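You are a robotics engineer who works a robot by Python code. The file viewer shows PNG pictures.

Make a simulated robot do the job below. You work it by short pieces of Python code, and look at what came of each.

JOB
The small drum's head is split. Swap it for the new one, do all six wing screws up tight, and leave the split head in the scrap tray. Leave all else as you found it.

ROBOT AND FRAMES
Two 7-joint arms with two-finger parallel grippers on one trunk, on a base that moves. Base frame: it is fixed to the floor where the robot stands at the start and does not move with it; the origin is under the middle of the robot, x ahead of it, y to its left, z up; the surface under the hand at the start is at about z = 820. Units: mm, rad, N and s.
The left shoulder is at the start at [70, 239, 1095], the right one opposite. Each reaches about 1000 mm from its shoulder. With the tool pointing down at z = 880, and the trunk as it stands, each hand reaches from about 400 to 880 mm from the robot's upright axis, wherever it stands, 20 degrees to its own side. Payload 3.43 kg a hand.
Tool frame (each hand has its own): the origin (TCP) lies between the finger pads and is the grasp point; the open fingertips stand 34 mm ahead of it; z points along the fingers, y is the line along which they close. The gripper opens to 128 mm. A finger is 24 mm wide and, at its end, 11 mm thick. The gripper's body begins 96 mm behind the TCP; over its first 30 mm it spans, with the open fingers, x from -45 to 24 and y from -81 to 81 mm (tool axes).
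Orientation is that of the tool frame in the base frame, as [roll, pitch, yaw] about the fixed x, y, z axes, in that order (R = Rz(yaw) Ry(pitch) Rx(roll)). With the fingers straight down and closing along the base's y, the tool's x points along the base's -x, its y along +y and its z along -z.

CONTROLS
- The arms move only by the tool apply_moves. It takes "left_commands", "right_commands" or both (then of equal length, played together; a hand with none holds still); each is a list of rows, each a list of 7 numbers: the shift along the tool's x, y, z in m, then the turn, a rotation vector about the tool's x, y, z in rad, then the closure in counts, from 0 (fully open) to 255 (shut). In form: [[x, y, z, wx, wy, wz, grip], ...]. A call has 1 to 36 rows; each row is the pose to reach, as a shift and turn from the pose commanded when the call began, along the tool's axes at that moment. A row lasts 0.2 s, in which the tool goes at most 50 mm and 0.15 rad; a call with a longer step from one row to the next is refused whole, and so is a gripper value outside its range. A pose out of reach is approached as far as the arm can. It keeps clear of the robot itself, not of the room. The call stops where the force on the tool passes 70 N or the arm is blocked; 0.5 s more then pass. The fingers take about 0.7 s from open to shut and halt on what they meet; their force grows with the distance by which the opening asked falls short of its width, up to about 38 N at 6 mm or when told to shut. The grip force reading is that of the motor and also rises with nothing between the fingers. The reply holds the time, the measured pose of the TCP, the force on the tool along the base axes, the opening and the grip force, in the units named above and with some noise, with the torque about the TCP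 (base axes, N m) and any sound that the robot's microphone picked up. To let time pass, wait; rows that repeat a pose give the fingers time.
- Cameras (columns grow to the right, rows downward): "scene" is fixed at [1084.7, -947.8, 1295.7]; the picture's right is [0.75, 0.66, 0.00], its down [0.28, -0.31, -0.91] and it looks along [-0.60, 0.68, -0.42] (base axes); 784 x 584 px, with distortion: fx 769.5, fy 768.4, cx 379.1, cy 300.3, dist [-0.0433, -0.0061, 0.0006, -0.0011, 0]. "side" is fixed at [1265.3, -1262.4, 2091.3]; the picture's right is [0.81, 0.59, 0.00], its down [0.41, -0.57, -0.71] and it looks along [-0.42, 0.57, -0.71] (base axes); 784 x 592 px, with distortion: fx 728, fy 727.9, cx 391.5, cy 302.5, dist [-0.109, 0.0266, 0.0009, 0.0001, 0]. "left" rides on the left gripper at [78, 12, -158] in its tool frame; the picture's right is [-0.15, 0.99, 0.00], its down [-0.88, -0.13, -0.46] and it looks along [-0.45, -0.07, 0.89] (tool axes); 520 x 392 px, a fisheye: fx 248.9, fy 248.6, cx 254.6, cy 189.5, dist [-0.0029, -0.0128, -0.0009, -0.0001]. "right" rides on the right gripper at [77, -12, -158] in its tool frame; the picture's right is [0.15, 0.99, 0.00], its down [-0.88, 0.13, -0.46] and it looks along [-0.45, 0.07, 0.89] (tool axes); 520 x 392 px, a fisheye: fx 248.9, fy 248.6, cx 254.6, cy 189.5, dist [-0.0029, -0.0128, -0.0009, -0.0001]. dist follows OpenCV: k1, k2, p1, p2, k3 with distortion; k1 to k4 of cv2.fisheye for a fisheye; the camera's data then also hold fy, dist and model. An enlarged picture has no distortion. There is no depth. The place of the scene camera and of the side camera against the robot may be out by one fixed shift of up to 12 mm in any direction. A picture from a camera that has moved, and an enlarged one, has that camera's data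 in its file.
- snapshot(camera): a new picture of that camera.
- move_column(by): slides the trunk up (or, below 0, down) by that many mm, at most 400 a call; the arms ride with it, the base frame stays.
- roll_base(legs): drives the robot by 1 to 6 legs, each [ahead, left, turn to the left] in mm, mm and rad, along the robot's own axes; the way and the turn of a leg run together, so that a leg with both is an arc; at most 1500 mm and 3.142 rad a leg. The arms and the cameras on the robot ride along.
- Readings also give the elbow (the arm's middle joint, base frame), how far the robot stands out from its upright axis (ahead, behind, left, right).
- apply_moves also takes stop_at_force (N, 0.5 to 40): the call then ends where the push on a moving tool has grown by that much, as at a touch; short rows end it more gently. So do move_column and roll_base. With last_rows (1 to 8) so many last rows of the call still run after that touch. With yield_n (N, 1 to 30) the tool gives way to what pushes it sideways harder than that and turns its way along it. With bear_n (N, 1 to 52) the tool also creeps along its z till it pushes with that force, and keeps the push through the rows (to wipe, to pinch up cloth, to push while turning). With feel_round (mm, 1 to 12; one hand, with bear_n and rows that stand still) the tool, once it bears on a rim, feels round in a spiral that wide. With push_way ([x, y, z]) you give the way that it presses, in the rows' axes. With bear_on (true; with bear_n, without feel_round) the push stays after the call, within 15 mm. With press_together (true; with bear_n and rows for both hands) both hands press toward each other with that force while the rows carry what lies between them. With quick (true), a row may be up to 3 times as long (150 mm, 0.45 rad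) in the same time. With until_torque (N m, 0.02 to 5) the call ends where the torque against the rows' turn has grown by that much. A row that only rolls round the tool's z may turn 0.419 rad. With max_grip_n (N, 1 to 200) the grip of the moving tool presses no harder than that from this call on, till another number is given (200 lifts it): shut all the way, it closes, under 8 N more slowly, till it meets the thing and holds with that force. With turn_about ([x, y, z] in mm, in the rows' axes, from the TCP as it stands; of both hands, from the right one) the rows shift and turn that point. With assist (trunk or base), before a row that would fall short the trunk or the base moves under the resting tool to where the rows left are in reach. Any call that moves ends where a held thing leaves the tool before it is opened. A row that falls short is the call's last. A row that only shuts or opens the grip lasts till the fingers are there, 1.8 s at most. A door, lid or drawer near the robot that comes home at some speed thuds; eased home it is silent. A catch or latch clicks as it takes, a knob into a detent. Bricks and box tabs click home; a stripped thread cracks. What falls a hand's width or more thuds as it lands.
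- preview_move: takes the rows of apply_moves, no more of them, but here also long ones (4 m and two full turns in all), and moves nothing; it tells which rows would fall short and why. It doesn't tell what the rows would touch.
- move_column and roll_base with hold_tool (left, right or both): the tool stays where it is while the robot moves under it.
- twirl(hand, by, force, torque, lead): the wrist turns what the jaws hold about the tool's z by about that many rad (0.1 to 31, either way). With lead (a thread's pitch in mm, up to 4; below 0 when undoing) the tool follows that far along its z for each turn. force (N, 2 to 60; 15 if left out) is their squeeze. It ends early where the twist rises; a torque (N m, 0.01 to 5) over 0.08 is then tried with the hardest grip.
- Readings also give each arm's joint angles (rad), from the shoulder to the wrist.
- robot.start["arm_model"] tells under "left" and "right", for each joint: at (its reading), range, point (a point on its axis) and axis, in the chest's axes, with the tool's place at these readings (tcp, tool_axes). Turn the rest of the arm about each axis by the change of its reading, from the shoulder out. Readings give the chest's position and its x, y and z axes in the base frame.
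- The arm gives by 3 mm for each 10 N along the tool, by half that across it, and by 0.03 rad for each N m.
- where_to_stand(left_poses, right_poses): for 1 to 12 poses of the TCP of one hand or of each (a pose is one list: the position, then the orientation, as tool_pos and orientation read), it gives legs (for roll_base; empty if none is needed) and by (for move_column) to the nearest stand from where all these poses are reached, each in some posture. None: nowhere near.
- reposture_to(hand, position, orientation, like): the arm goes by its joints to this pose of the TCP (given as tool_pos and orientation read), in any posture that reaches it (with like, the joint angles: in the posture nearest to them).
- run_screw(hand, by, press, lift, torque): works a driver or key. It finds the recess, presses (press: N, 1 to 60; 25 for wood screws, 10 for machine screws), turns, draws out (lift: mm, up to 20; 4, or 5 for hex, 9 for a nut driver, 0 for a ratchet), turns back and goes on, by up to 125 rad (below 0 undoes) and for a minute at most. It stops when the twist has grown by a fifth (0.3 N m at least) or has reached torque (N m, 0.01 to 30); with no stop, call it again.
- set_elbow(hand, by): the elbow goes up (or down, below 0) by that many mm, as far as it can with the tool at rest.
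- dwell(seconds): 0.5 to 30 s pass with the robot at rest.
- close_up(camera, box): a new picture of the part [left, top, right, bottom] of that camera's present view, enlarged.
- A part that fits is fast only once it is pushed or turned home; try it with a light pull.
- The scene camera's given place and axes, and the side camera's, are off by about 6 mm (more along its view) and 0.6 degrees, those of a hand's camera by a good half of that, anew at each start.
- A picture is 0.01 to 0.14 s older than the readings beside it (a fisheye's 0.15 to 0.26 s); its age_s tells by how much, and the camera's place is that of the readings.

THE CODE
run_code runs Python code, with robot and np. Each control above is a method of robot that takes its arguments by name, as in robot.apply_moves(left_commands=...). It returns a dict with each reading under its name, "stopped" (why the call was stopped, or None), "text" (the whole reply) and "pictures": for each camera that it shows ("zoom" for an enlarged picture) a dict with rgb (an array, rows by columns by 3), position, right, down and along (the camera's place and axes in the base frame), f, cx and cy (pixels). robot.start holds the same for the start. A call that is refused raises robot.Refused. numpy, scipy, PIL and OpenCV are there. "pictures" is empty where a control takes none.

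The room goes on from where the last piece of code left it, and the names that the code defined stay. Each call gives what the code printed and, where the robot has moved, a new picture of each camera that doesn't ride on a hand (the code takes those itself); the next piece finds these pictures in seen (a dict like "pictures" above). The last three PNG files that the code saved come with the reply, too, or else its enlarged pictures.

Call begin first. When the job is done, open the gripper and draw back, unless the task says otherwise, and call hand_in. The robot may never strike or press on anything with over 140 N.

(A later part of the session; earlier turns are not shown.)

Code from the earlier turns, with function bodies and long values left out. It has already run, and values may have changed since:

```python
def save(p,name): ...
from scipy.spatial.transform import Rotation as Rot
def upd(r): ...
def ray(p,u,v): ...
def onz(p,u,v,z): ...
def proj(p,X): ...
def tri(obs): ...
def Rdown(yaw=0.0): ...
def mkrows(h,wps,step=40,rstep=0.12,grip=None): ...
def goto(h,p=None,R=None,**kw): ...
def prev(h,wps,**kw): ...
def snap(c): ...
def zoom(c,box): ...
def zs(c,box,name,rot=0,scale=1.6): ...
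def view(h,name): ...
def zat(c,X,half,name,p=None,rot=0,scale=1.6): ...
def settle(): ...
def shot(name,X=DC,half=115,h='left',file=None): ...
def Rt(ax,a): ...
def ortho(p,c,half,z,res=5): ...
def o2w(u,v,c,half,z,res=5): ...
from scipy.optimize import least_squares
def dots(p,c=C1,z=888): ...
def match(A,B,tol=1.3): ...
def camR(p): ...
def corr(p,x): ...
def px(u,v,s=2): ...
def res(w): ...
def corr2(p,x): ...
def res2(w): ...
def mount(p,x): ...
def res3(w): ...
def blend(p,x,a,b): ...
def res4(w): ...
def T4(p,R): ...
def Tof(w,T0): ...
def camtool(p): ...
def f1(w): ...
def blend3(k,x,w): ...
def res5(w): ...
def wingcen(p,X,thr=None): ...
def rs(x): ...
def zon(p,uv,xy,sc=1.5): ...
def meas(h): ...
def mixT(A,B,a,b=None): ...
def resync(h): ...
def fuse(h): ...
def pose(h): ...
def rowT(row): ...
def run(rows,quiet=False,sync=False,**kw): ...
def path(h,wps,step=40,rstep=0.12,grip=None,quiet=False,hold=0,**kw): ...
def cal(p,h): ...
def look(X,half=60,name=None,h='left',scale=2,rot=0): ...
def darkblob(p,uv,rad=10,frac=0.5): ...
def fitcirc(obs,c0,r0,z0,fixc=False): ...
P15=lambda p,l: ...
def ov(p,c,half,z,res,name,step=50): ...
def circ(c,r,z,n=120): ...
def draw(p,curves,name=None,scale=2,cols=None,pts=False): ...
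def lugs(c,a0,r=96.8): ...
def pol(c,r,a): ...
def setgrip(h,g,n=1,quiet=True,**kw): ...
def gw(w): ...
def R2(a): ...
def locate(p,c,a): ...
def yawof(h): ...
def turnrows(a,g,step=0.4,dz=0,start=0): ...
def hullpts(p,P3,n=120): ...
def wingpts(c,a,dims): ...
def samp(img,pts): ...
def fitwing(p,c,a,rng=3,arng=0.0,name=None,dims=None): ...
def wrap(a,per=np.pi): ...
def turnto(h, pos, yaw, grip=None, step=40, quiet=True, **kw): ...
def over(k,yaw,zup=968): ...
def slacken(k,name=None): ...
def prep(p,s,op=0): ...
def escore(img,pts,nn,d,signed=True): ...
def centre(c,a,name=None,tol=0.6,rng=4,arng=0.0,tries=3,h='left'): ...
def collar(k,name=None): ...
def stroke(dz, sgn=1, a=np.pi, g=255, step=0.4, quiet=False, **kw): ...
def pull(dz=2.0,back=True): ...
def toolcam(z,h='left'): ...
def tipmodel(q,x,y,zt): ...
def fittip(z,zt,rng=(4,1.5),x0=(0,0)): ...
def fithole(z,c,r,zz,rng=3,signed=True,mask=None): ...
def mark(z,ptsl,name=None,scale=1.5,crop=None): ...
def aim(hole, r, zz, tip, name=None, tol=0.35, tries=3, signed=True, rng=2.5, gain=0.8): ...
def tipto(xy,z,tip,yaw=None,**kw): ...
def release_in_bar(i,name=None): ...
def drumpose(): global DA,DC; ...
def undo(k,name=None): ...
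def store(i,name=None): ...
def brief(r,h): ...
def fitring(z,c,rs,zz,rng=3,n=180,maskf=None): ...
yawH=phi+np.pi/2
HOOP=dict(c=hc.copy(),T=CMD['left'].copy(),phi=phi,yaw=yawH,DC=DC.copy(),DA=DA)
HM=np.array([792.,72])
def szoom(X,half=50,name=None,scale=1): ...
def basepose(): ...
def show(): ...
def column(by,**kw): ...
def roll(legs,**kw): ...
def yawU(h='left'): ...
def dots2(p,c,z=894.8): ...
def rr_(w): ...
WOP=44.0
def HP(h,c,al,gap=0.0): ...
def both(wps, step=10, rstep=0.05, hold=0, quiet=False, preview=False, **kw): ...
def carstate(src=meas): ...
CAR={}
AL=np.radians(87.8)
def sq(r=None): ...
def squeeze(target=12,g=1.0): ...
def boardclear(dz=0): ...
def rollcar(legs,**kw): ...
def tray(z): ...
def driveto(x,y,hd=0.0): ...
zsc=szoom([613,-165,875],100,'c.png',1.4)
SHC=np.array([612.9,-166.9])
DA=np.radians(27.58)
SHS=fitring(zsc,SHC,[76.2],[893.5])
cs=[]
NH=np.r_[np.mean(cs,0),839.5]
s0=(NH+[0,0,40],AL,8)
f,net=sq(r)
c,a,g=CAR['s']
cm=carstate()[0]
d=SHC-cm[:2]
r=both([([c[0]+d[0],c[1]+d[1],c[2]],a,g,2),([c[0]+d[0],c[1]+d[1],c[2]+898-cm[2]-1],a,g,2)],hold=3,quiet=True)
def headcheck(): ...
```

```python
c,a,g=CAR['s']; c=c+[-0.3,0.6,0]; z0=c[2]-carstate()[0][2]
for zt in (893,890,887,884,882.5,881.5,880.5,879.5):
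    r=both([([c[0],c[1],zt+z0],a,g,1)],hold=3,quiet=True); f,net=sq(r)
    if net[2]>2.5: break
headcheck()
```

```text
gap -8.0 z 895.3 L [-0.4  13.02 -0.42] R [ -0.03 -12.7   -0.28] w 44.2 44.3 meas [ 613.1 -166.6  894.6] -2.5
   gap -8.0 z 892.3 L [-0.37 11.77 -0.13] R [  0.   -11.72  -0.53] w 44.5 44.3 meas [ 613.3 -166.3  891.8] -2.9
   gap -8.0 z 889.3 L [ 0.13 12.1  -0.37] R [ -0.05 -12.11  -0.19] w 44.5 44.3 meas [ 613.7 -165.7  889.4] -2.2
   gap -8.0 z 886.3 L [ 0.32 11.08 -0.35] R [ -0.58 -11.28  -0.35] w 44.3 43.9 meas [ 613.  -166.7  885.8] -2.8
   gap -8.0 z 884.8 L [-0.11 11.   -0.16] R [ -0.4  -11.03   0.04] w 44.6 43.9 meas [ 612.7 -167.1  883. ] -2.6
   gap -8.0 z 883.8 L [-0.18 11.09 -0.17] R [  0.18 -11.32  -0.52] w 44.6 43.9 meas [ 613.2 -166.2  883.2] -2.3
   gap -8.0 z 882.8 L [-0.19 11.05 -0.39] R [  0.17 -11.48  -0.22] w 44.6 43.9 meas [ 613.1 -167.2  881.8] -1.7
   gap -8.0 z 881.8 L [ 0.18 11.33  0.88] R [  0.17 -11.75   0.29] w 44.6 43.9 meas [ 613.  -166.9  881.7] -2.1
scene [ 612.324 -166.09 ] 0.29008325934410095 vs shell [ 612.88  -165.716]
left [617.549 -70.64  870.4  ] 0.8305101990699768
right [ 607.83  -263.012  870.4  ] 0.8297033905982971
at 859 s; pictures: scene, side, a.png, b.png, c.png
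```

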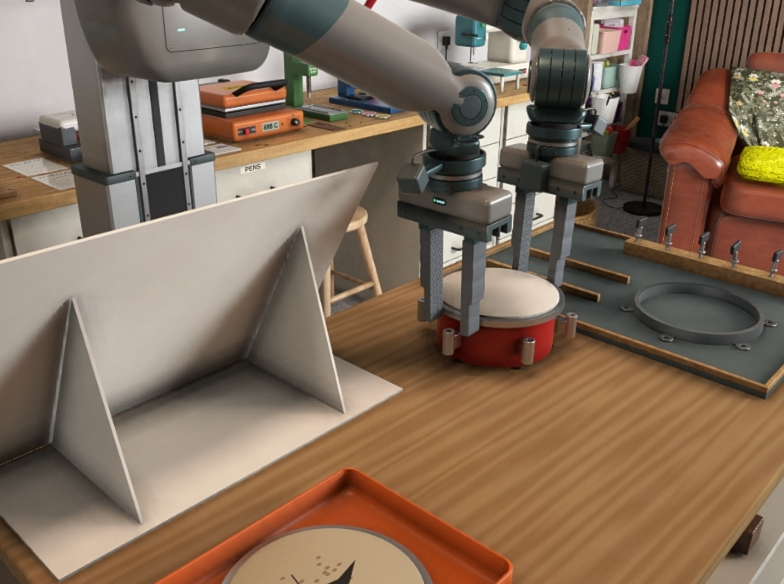

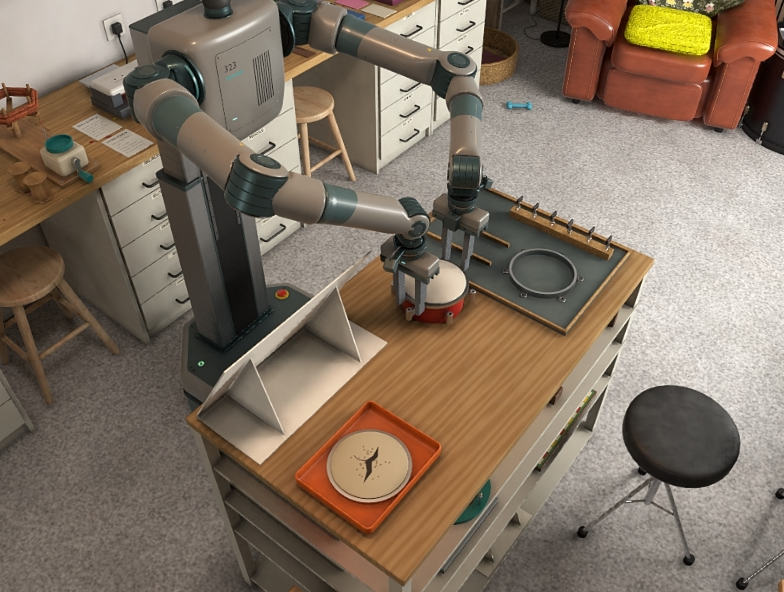

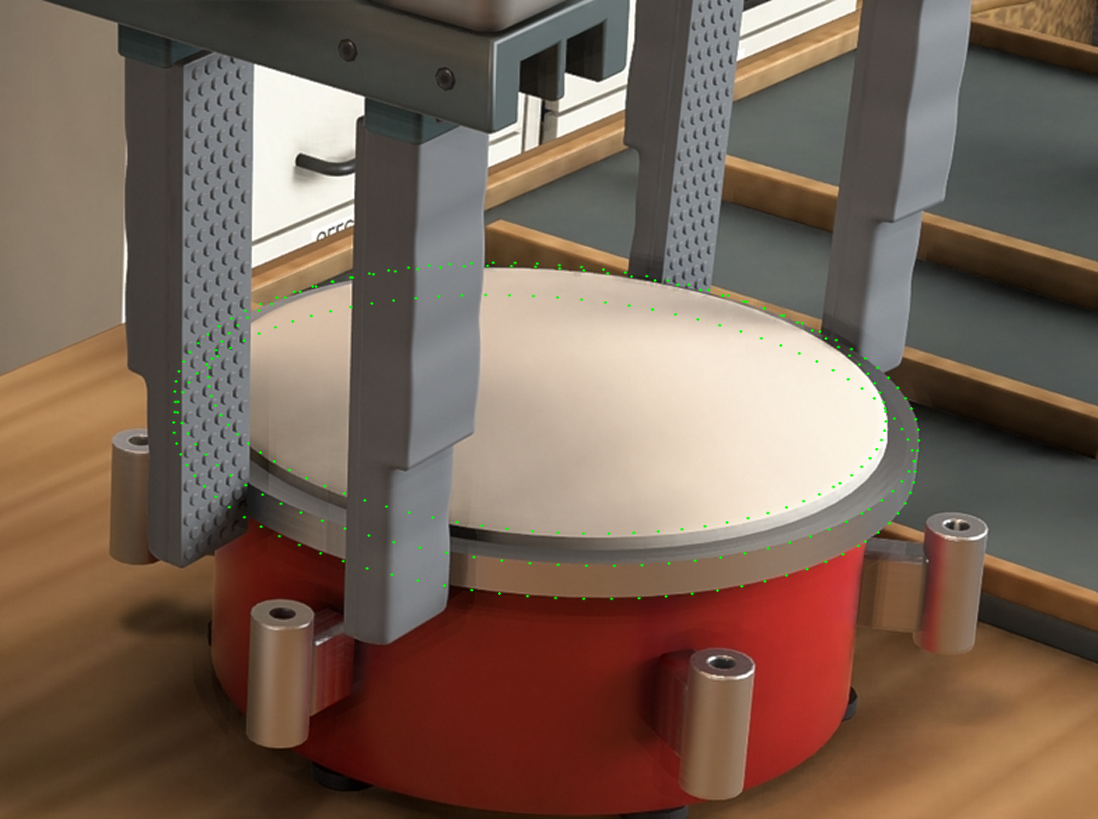

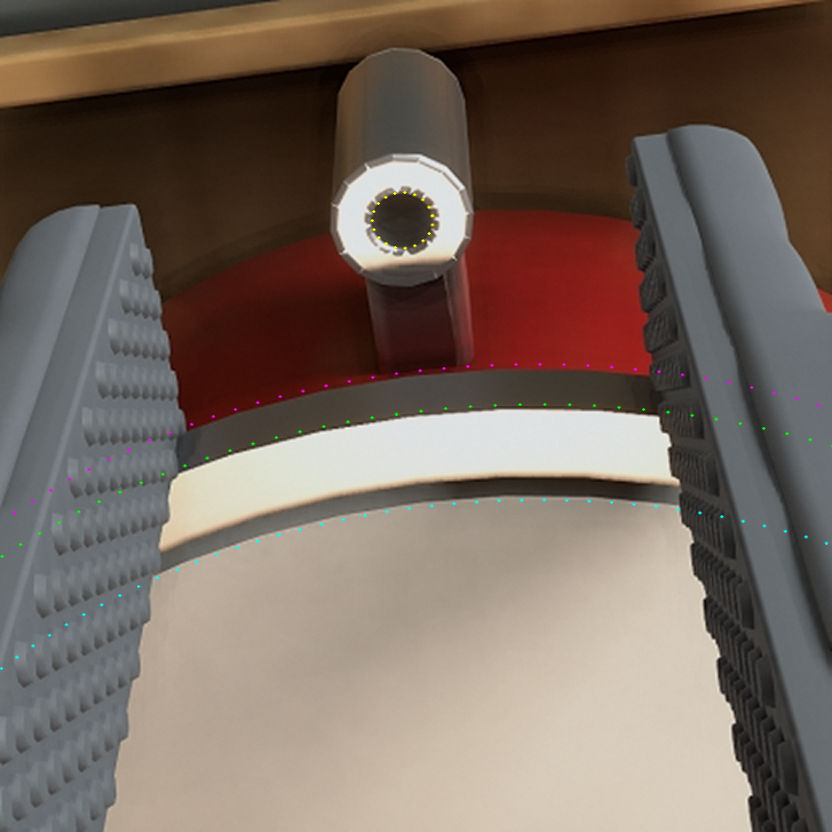

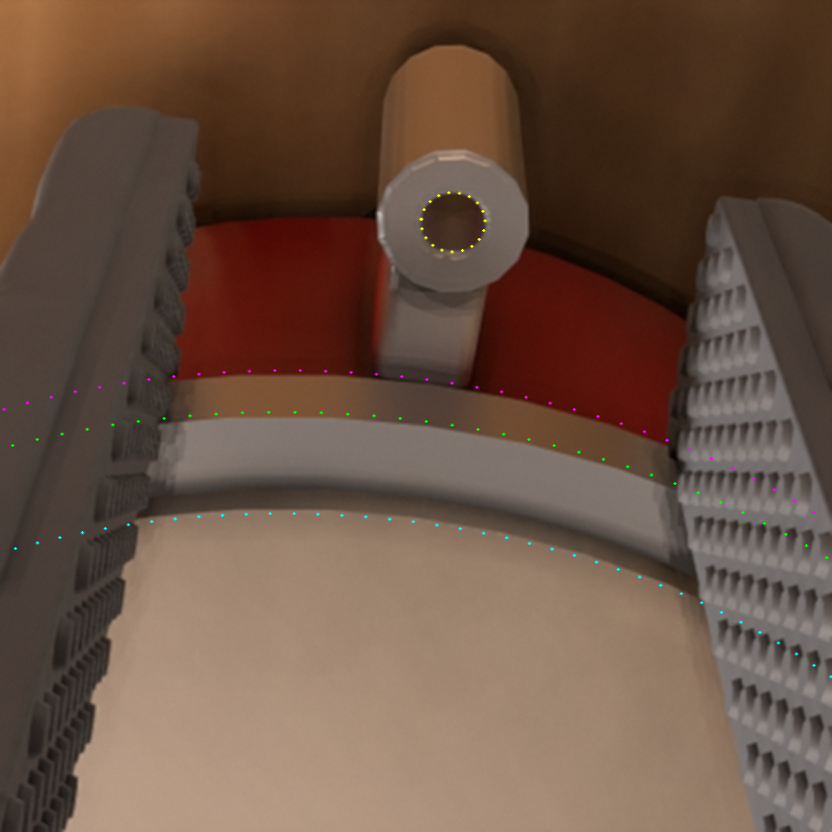

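```python
c,a,g=CAR['s']
both([(c,a,5,1)],hold=1,quiet=True); sq()
both([(c+[0,0,30],a,8,4),(c+[20,0,160],a,20,15)],hold=1,quiet=True)
zsc2=szoom([613,-166,880],100,'a.png',1.4)
resync('left'); resync('right')
p,R=pose('right'); goto('right',[p[0]+20,p[1],1250],step=30,quiet=True)
turnto('right',[560,-500,1380],-2.0,quiet=False)
turnto('right',[420,-650,1410],-0.6,quiet=False)
turnto('left',[560,80,1300],2.6,grip=gw(20),quiet=False)
driveto(28,-44,-0.35)
column(-215); show()
```

```text
!! resync left 5.3 0.015
  !! resync right 5.0 0.016
   gap 5.0 z 881.8 L [ 0.   0.5 -0.5] R [-0.5 -0.8  0.7] w 44.2 44.0 meas [ 612.9 -167.   881.8] 5.3
r t 873.1 pos [560.3, -501.4, 1376.3] ori [3.136, -0.007, 1.142] F [1.0, -1.0, -0.4] T [-0.02, -0.02, -0.02] w 44.0 gf 0.1 j7 -0.475 elb [280.7, -677.0, 1511.8] 
r t 875.8 pos [420.7, -652.7, 1407.2] ori [3.138, -0.001, 2.546] F [-0.5, -0.1, -0.5] T [-0.01, 0.02, 0.01] w 44.0 gf 0.0 j7 -2.011 elb [144.5, -776.8, 1486.8] 
l t 879.6 pos [560.0, 81.1, 1301.6] ori [3.14, -0.006, -0.539] F [-0.2, 0.5, -0.5] T [0.02, -0.03, 0.0] w 20.3 gf 0.0 j7 0.382 elb [333.2, 325.8, 1450.8] 
base [21.9, -44.5, -0.349] chest [28.6, -44.8, 1096.3] stop None
l t 885.2 pos [687.5, -19.5, 1086.9] ori [-3.141, -0.002, -0.888] F [0.2, -0.1, -0.8] T [0.0, 0.02, 0.01] w 20.3 gf 0.0 j7 0.38 elb [556.6, 288.8, 1236.2] 
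r t 885.2 pos [305.7, -659.9, 1193.9] ori [3.141, -0.003, 2.197] F [-1.3, -0.1, -0.4] T [0.02, 0.01, 0.03] w 44.0 gf 0.1 j7 -2.011 elb [5.0, -682.6, 1271.3] 
jl [1.99, 0.7, -1.599, 1.587, -1.244, 1.801, 0.38] jr [2.573, 1.107, -2.004, 1.628, -1.107, 2.019, -2.011]
at 885 s; pictures: scene, side, a.png
```

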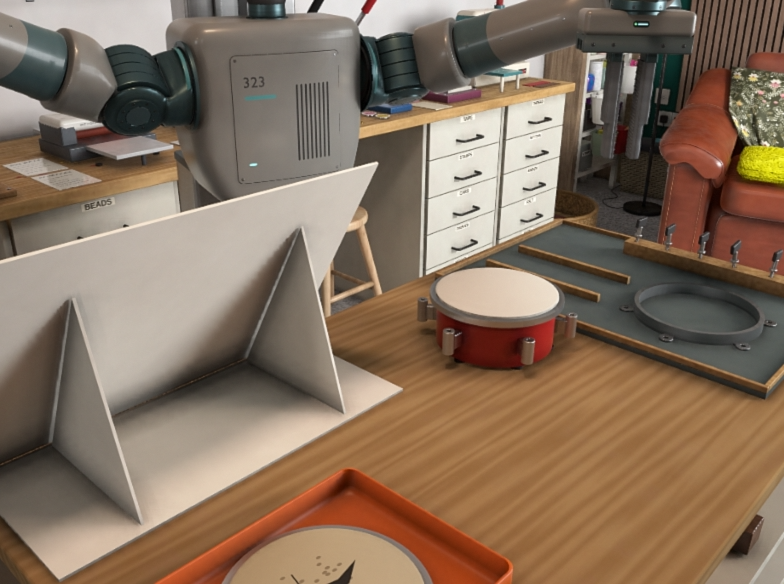

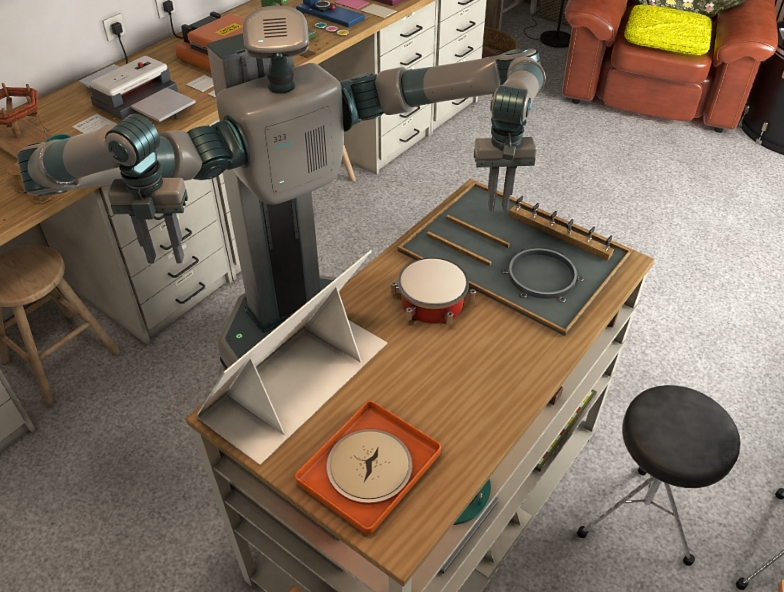

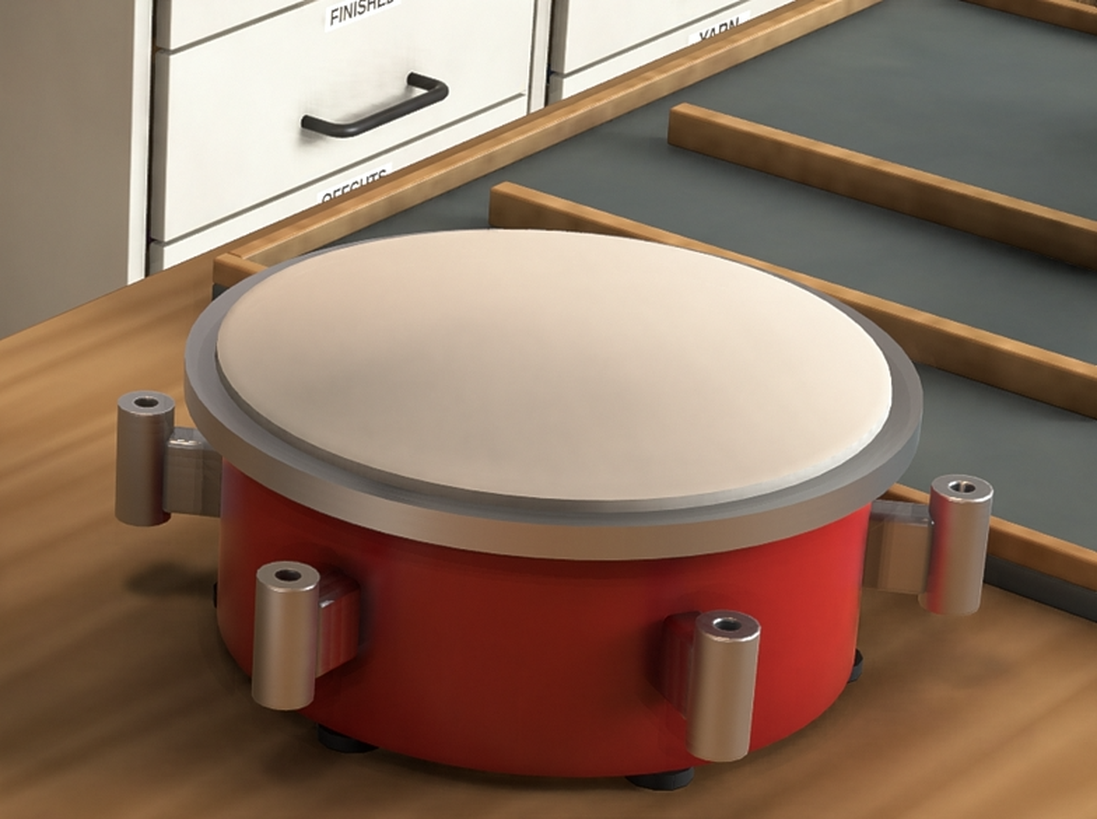

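```python
RL=96.8
def fitears(z,c,a,zz,r=3.65,rng=2.5,ks=range(6),signed=False):
    Ls=lugs(c,a,RL); fs={k:fithole(z,Ls[k],r,zz,rng=rng,signed=signed) for k in ks}
    good=[k for k in fs if fs[k][1]>0.45]
    s=least_squares(lambda w:np.concatenate([lugs(w[:2],w[2],RL)[k]-fs[k][0][:2] for k in good]),[*c,a],loss='soft_l1',f_scale=0.2)
    return s.x,{k:(fs[k][0][:2]-lugs(s.x[:2],s.x[2],RL)[k]).round(2) for k in good},[fs[k][2] for k in fs]
turnto('left',[*(HM+[-50,35]),960],yawH,grip=0); settle()
z=look([*HM,840],115); hc,s,pts=fitring(z,HM,[86.5,80.3],[844.3,844.3]); print(hc,s)
x,resd,pl=fitears(z,hc,HOOP['DA'],831.3); print(x,resd); mark(z,[pts]+pl,'a.png',1.7)
HA=x[2]; hc=(hc+x[:2])/2; phi=HA+np.pi/6; w=pol(hc,83.2,phi)
turnto('left',[*w,900],phi+np.pi/2,grip=gw(20))
r=goto('left',[*w,868.3],step=4,stop_at_force=4,hold=1)
r=setgrip('left',255,3,quiet=False)
p,R=pose('left'); r=goto('left',p+[0,0,12],step=2,hold=2)
r=goto('left',[p[0],p[1],965],step=8,hold=2)
w=pol(SHC,83.2,DA+np.pi/6)
r=goto('left',[*w,965],Rdown(DA+np.pi/6+np.pi/2),step=15,hold=2)
r=goto('left',[*w,942],step=5,hold=3)
zsc=szoom([613,-166,890],100,'b.png',1.4)
zh=look([*(SHC+[25,25]),900],110,'c.png')
```

```text
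[792.183  70.177] 0.8018381595611572
[792.383  70.163   0.474] {0: array([-0.41, -0.1 ]), 1: array([ 0.03, -0.5 ]), 2: array([ 0.69, -0.4 ]), 3: array([0.5 , 0.11]), 4: array([-0.05,  0.55]), 5: array([-0.45,  0.31])}
l t 890.8 pos [836.3, 139.5, 867.8] ori [-3.138, 0.002, -0.569] F [-0.5, 0.2, 0.2] T [0.02, 0.01, -0.02] w 19.9 gf 0.0 j7 0.155 elb [558.7, 338.5, 1123.1] 
l t 891.8 pos [836.5, 139.7, 867.8] ori [-3.14, 0.001, -0.573] F [-0.26, 0.23, 0.33] T [0.01, 0.0, -0.03] w 4.1 gf 38.4 j7 0.154 elb [558.7, 338.5, 1123.1] 
l t 893.5 pos [837.7, 140.2, 880.6] ori [-3.136, 0.003, -0.57] F [0.0, -0.31, -1.14] T [0.12, -0.05, -0.02] w 4.1 gf 37.8 j7 0.155 elb [558.9, 341.1, 1123.2] 
l t 896.2 pos [836.8, 139.9, 964.8] ori [-3.136, 0.003, -0.57] F [0.21, 0.26, -1.43] T [0.12, -0.03, 0.0] w 4.1 gf 38.3 j7 0.136 elb [557.2, 334.9, 1164.2] 
l t 900.7 pos [658.8, -97.0, 965.3] ori [-3.141, 0.001, -0.57] F [-0.34, -0.48, -1.72] T [0.07, -0.03, 0.01] w 4.1 gf 37.9 j7 0.887 elb [584.2, 237.0, 1190.4] 
l t 902.4 pos [656.9, -96.6, 941.7] ori [3.14, 0.001, -0.57] F [0.29, -0.46, -1.73] T [0.09, -0.07, -0.02] w 4.1 gf 38.5 j7 0.899 elb [588.0, 234.7, 1174.4]
at 902 s; pictures: scene, side, a.png, b.png, c.png
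```

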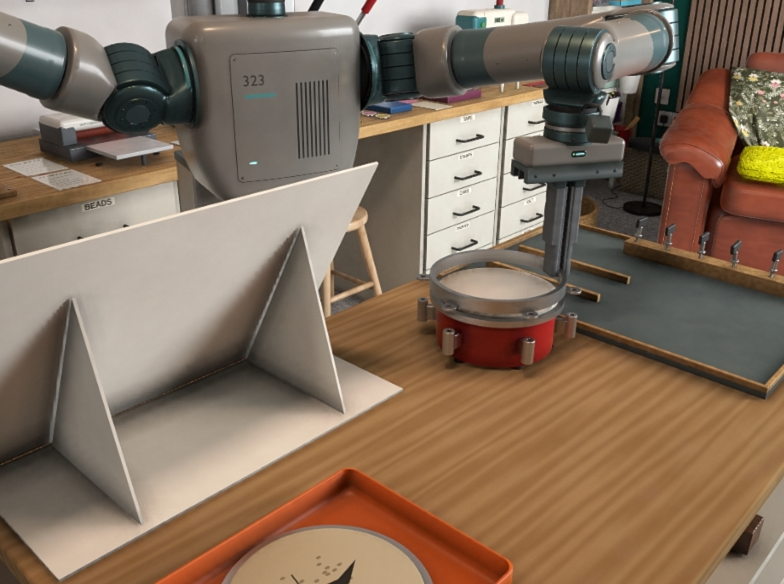

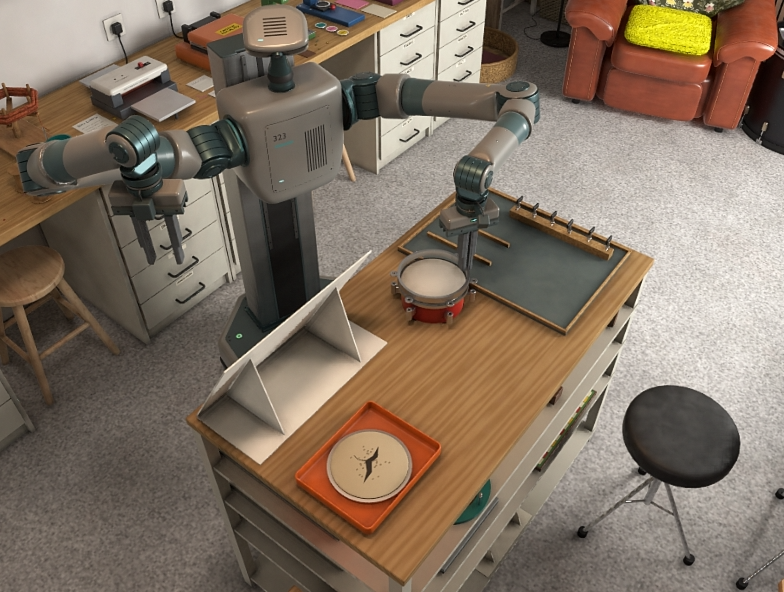

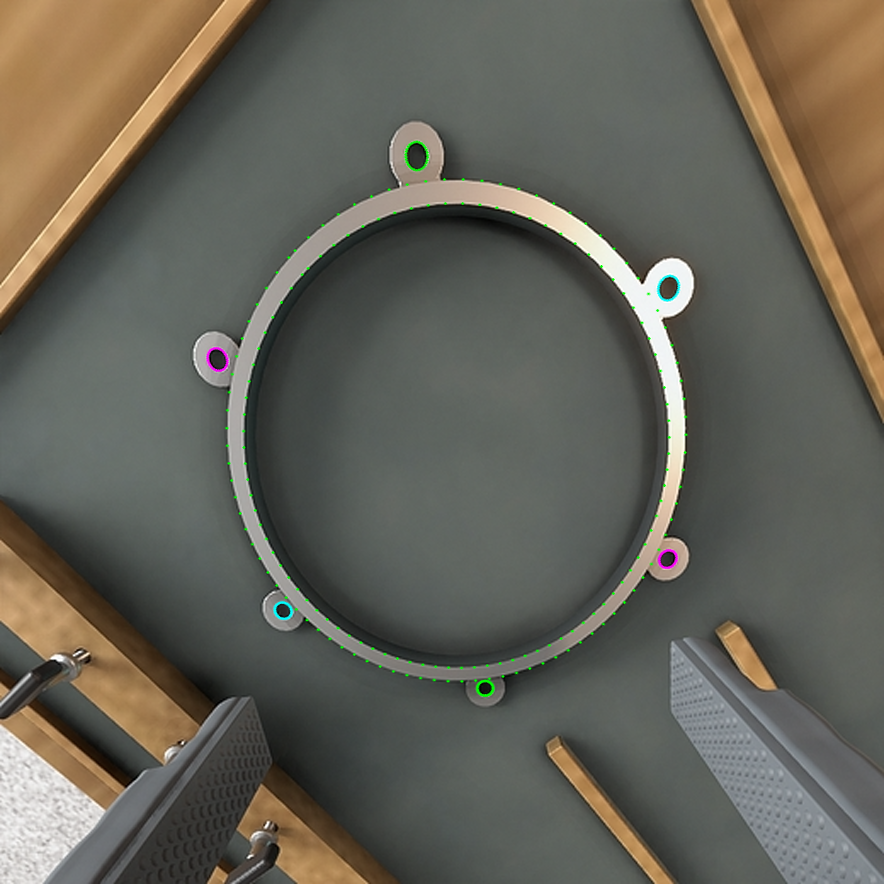

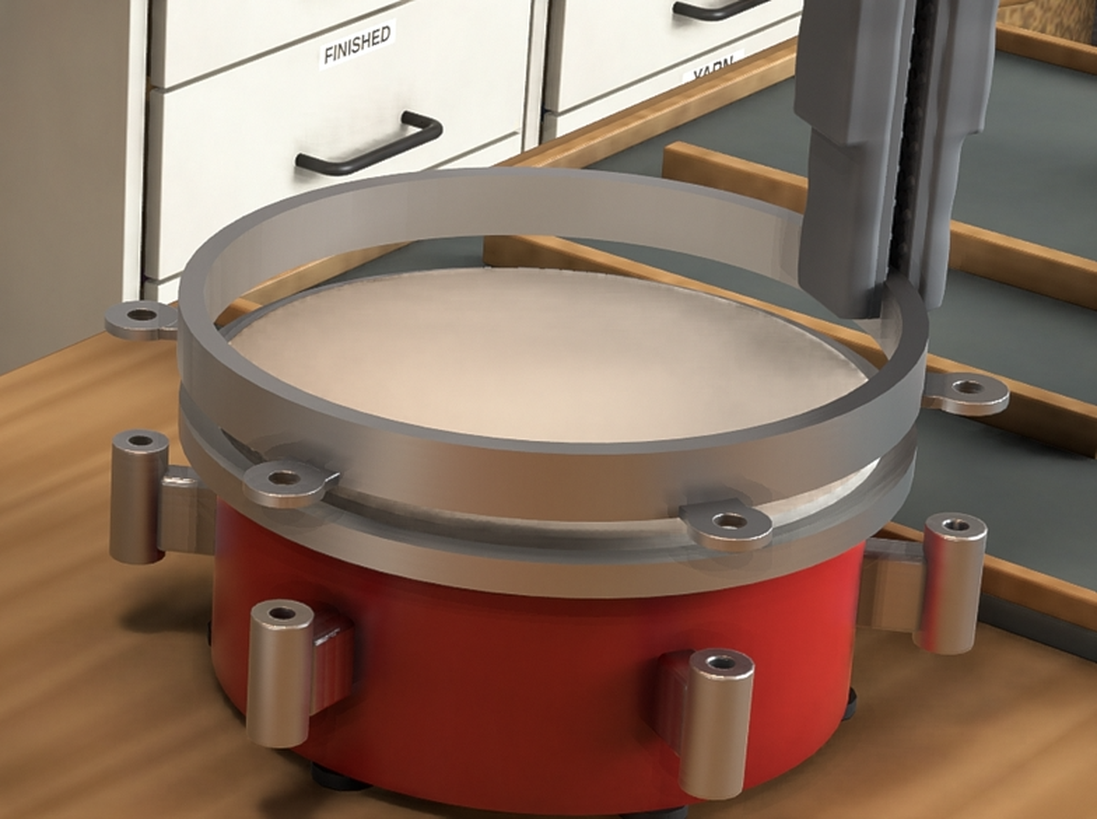

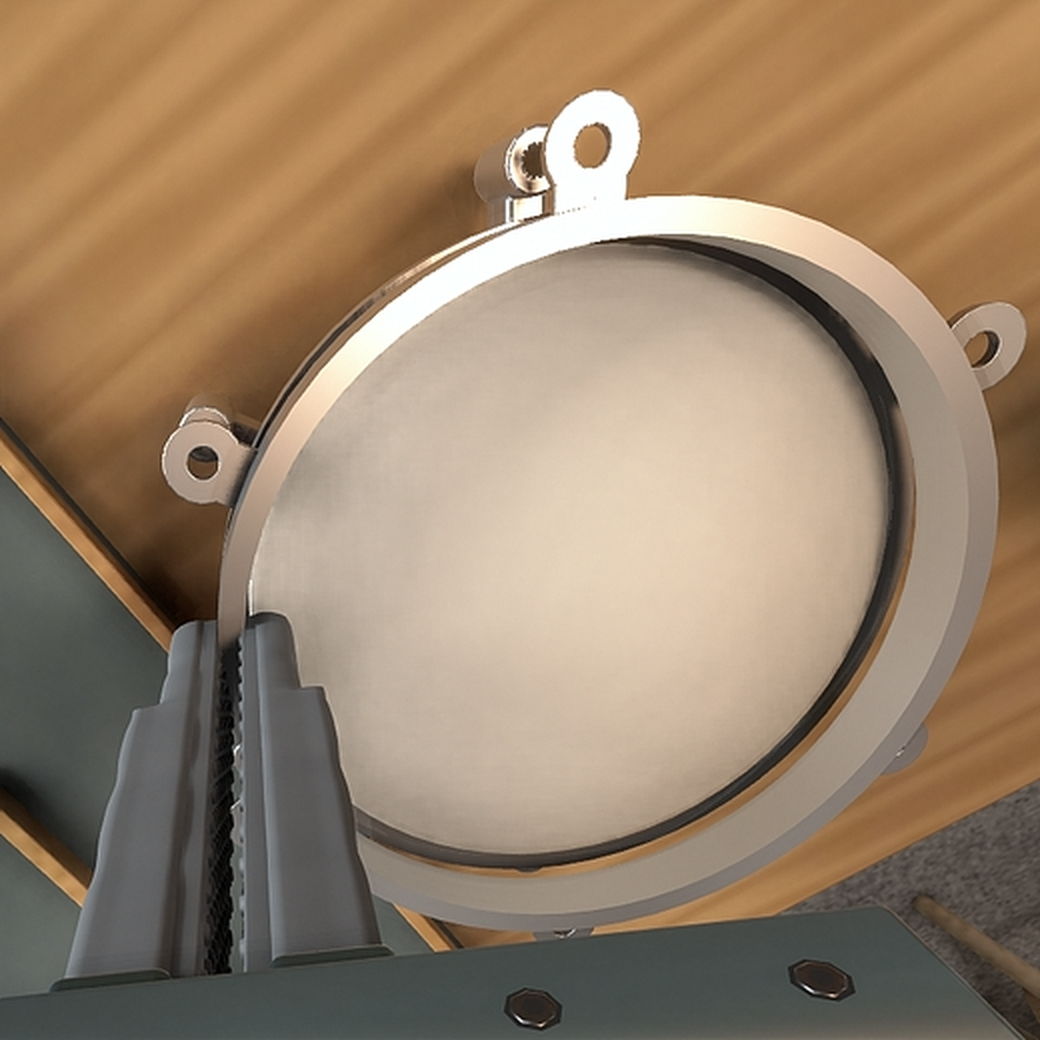

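```python
def hooppose(zsc,zh,dz,ks_s=(3,4,5,0),ks_h=(0,5,4)):
    xl,rl,_=fitears(zsc,SHC,DA,870.4,r=2.95,rng=3,ks=ks_s,signed=True); print('lugs in scene',xl,rl)
    Ls=lugs(SHC,DA,RL); ob=[]; pl=[[],[]]
    for j,(z,ks,Lk) in enumerate(((zsc,ks_s,lugs(xl[:2],xl[2],RL)),(zh,ks_h,Ls))):
        for k in ks:
            X,s_,pts=fithole(z,Lk[k],3.65,893.3+dz,rng=7 if j==0 else 3,signed=(j==0)); pl[j].append(pts)
            if s_>0.4: ob.append((z,k,Lk[k]-Ls[k],proj(z,X)[0],np.linalg.norm(X-z['position'])/z['f']))
            print('  ',j,k,(X[:2]-Lk[k]).round(2),round(s_,2))
    def f(w):
        P=np.c_[lugs([0,0],DA,RL),np.zeros(6)]@Rot.from_rotvec(w[3:]).as_matrix().T+np.r_[SHC,893.3]+w[:3]
        return np.r_[np.concatenate([(proj(z,P[k]+np.r_[o,0])[0]-uv)*mm for z,k,o,uv,mm in ob]),w[3:5]*5]
    s=least_squares(f,[0,0,dz,0,0,0]); print('hoop offset',s.x[:3].round(2),'rot',s.x[3:].round(4),'res',np.abs(s.fun).max().round(2))
    return s.x,pl
hp,pl=hooppose(zsc,zh,10); mark(zsc,pl[0],'a.png',1.4); mark(zh,pl[1],'b.png',1.6)
```

```text
lugs in scene [ 612.982 -165.582    0.481] {3: array([ 0.39, -0.05]), 4: array([0.01, 0.08]), 5: array([-1.02,  0.03]), 0: array([ 0.  , -0.06])}
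   0 3 [-0.27 -0.28] 0.79
   0 4 [-0.88 -0.23] 0.64
   0 5 [-1.92  1.49] 0.49
   0 0 [ 5.2  -5.79] 0.51
   1 0 [-1.18  0.91] 0.92
   1 5 [-1.27  0.69] 0.96
   1 4 [-0.72  1.15] 0.82
hoop offset [-0.72  1.18  7.94] rot [-0.023 -0.004 -0.004] res 2.34
at 902 s; pictures: a.png, b.png
```

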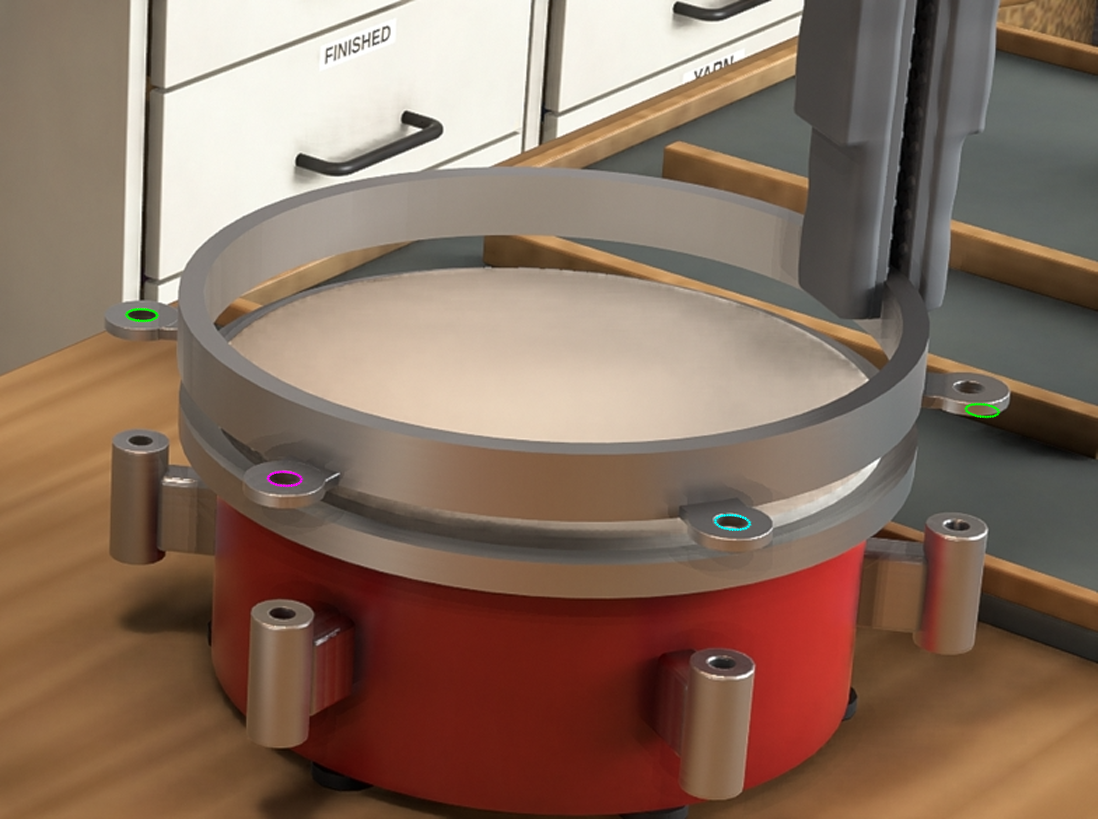

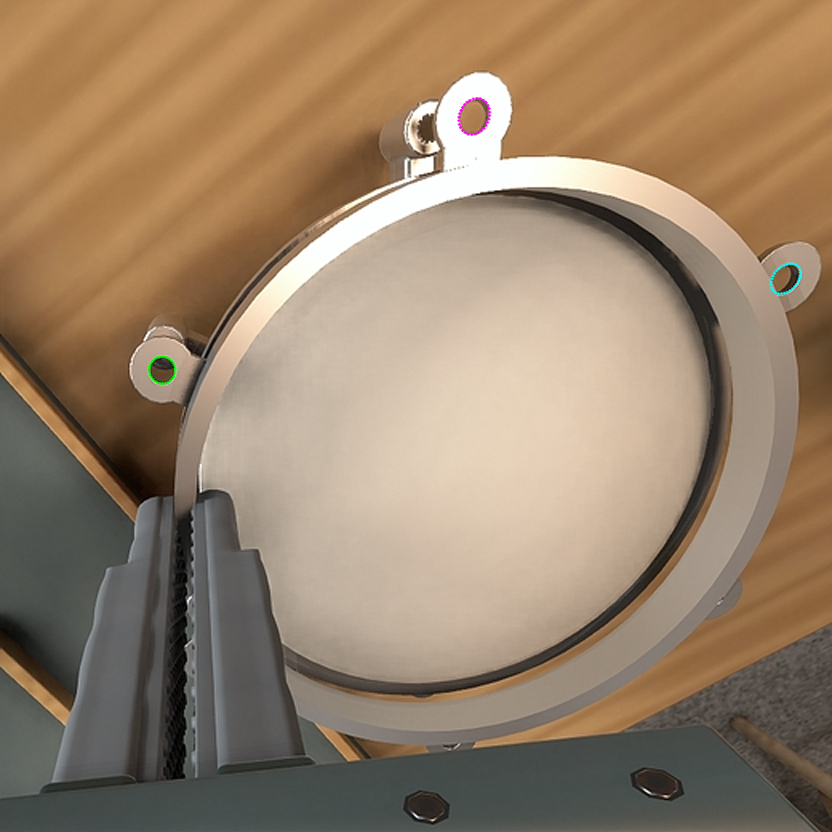

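```python
p,R=pose('left'); p=p+[1.1,-0.6,0]
goto('left',p+[0,0,-4],step=1,hold=2)
r=goto('left',[p[0],p[1],927.5],step=0.7,stop_at_force=3.5)
zsc=szoom([613,-166,890],100); zh=look([*(SHC+[25,25]),900],110)
def hooppose(zsc,zh,dz,ks_s=(3,4,5,0),ks_h=(0,5,4)):
    xl,rl,_=fitears(zsc,SHC,DA,870.4,r=2.95,rng=3,ks=ks_s,signed=True); print('lugs in scene',xl,rl)
    Ls=lugs(SHC,DA,RL); pl=[[],[]]
    for j,(z,ks,Lk) in enumerate(((zsc,ks_s,lugs(xl[:2],xl[2],RL)),(zh,ks_h,Ls))):
        for k in ks:
            X,s_,pts=fithole(z,Lk[k],3.65,893.3+dz,rng=3,signed=(j==0)); pl[j].append(pts)
            print('  ',j,k,(X[:2]-Lk[k]).round(2),round(s_,2))
    return pl
pl=hooppose(zsc,zh,0); mark(zsc,pl[0],'a.png',1.4); mark(zh,pl[1],'b.png',1.6)
```

```text
l t 903.9 pos [658.0, -98.2, 938.2] ori [3.14, 0.001, -0.57] F [0.09, -0.18, -1.57] T [0.1, -0.05, -0.03] w 4.1 gf 38.2 j7 0.897 elb [590.4, 238.0, 1171.2] 
l t 907.2 pos [656.9, -97.2, 930.5] ori [3.139, 0.001, -0.573] F [0.4, 0.3, -1.0] T [0.08, 0.07, -0.03] w 4.1 gf 38.1 j7 0.895 elb [586.0, 237.5, 1165.2] STOP:stopped in row 14 (left hand): the force on the tool changed by as much as was asked; the 
lugs in scene [ 613.006 -165.67     0.481] {3: array([0.34, 0.  ]), 4: array([ 0.02, -0.  ]), 5: array([-1.02, -0.07]), 0: array([-0.  ,  0.07])}
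   0 3 [0.34 0.67] 0.78
   0 4 [-0.18  0.38] 0.66
   0 5 [0.01 0.12] 0.58
   0 0 [0.48 0.2 ] 0.55
   1 0 [-1.36  0.05] 0.84
   1 5 [-1.89  0.04] 0.76
   1 4 [-1.73  0.58] 0.85
at 907 s; pictures: scene, side, a.png, b.png
```

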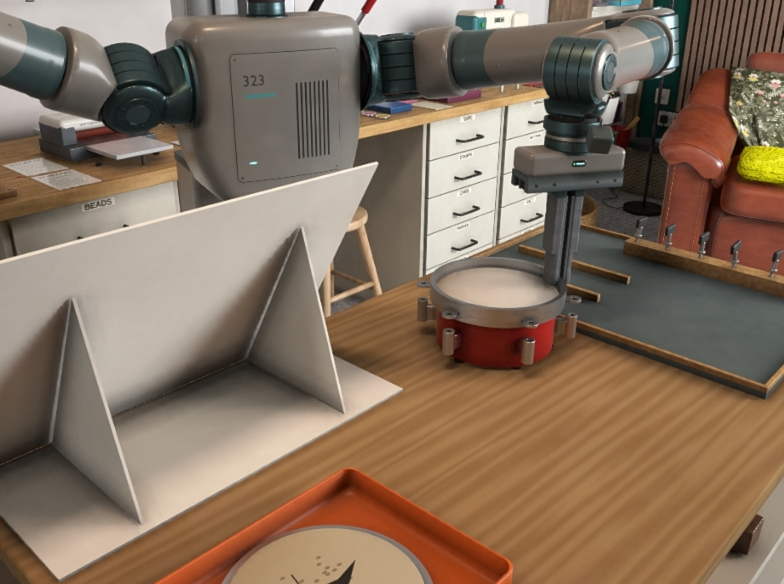

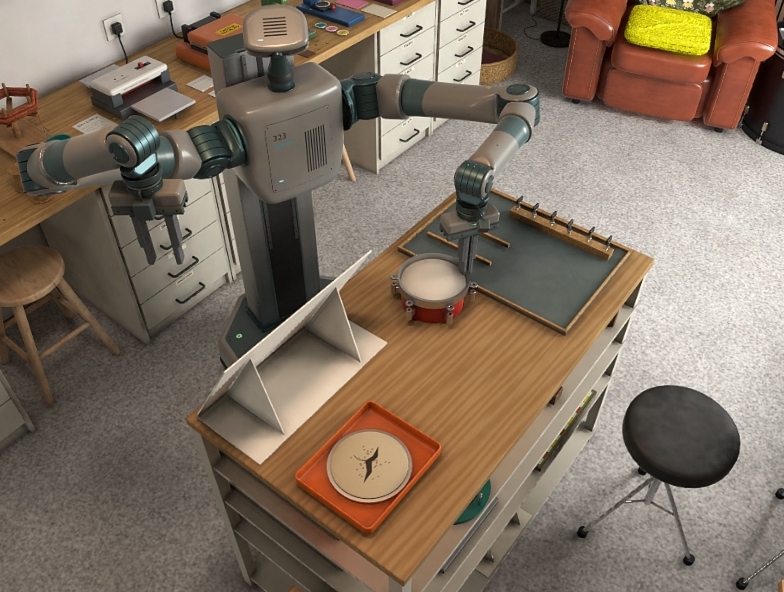

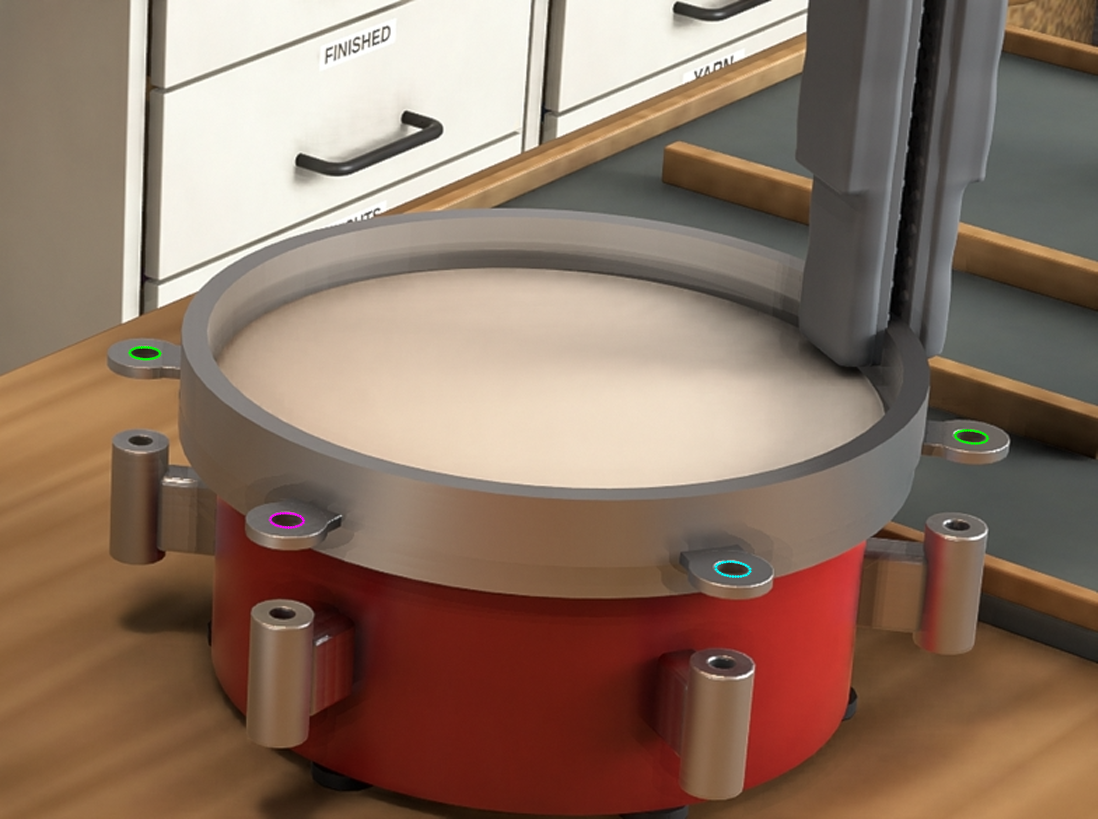

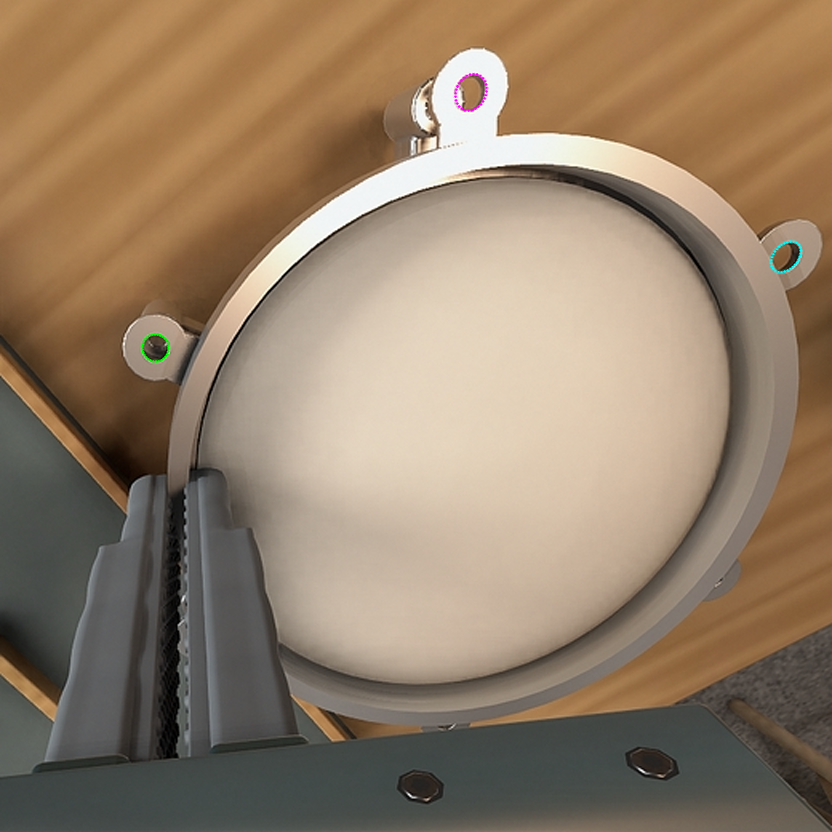

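```python
setgrip('left',gw(18),2,quiet=False)
p,R=pose('left'); goto('left',p+[0,0,40],step=8,quiet=True)
ims=[]
for k,yaw in ((0,2.6),(2,2.6),(4,2.6)):
    l=lugs(SHC,DA,RL)[k]; R=Rdown(yaw); pos=np.r_[l,0]-R@[82.4,12.05,0]; pos[2]=965
    turnto('left',pos,yaw,grip=gw(60)); settle()
    z=look([*l,885],22); e=fithole(z,l,3.65,893.3,rng=2.5,signed=False); g=fithole(z,e[0],2.95,870.4,rng=1.5)
    print(k,e[0].round(2),g[0].round(2),(e[0]-g[0])[:2].round(2),round(e[1],2),round(g[1],2)); ims.append(mark(z,[e[2],g[2]],None,1))
save({'rgb':np.hstack(ims)},'a.png')
```

```text
l t 908.0 pos [656.9, -97.7, 930.7] ori [3.141, 0.003, -0.573] F [0.26, 0.21, -0.1] T [-0.02, 0.0, 0.02] w 18.2 gf 0.1 j7 0.895 elb [584.8, 236.1, 1169.5] 
0 [ 698.12 -123.3   893.3 ] [ 697.41 -122.65  870.4 ] [ 0.71 -0.64] 0.66 0.76
2 [ 533.22 -113.92  893.3 ] [ 532.46 -114.15  870.4 ] [0.75 0.23] 0.78 0.68
4 [ 608.37 -262.28  893.3 ] [ 608.25 -262.44  870.4 ] [0.12 0.16] 0.75 0.68
at 916 s; pictures: scene, side, a.png
```

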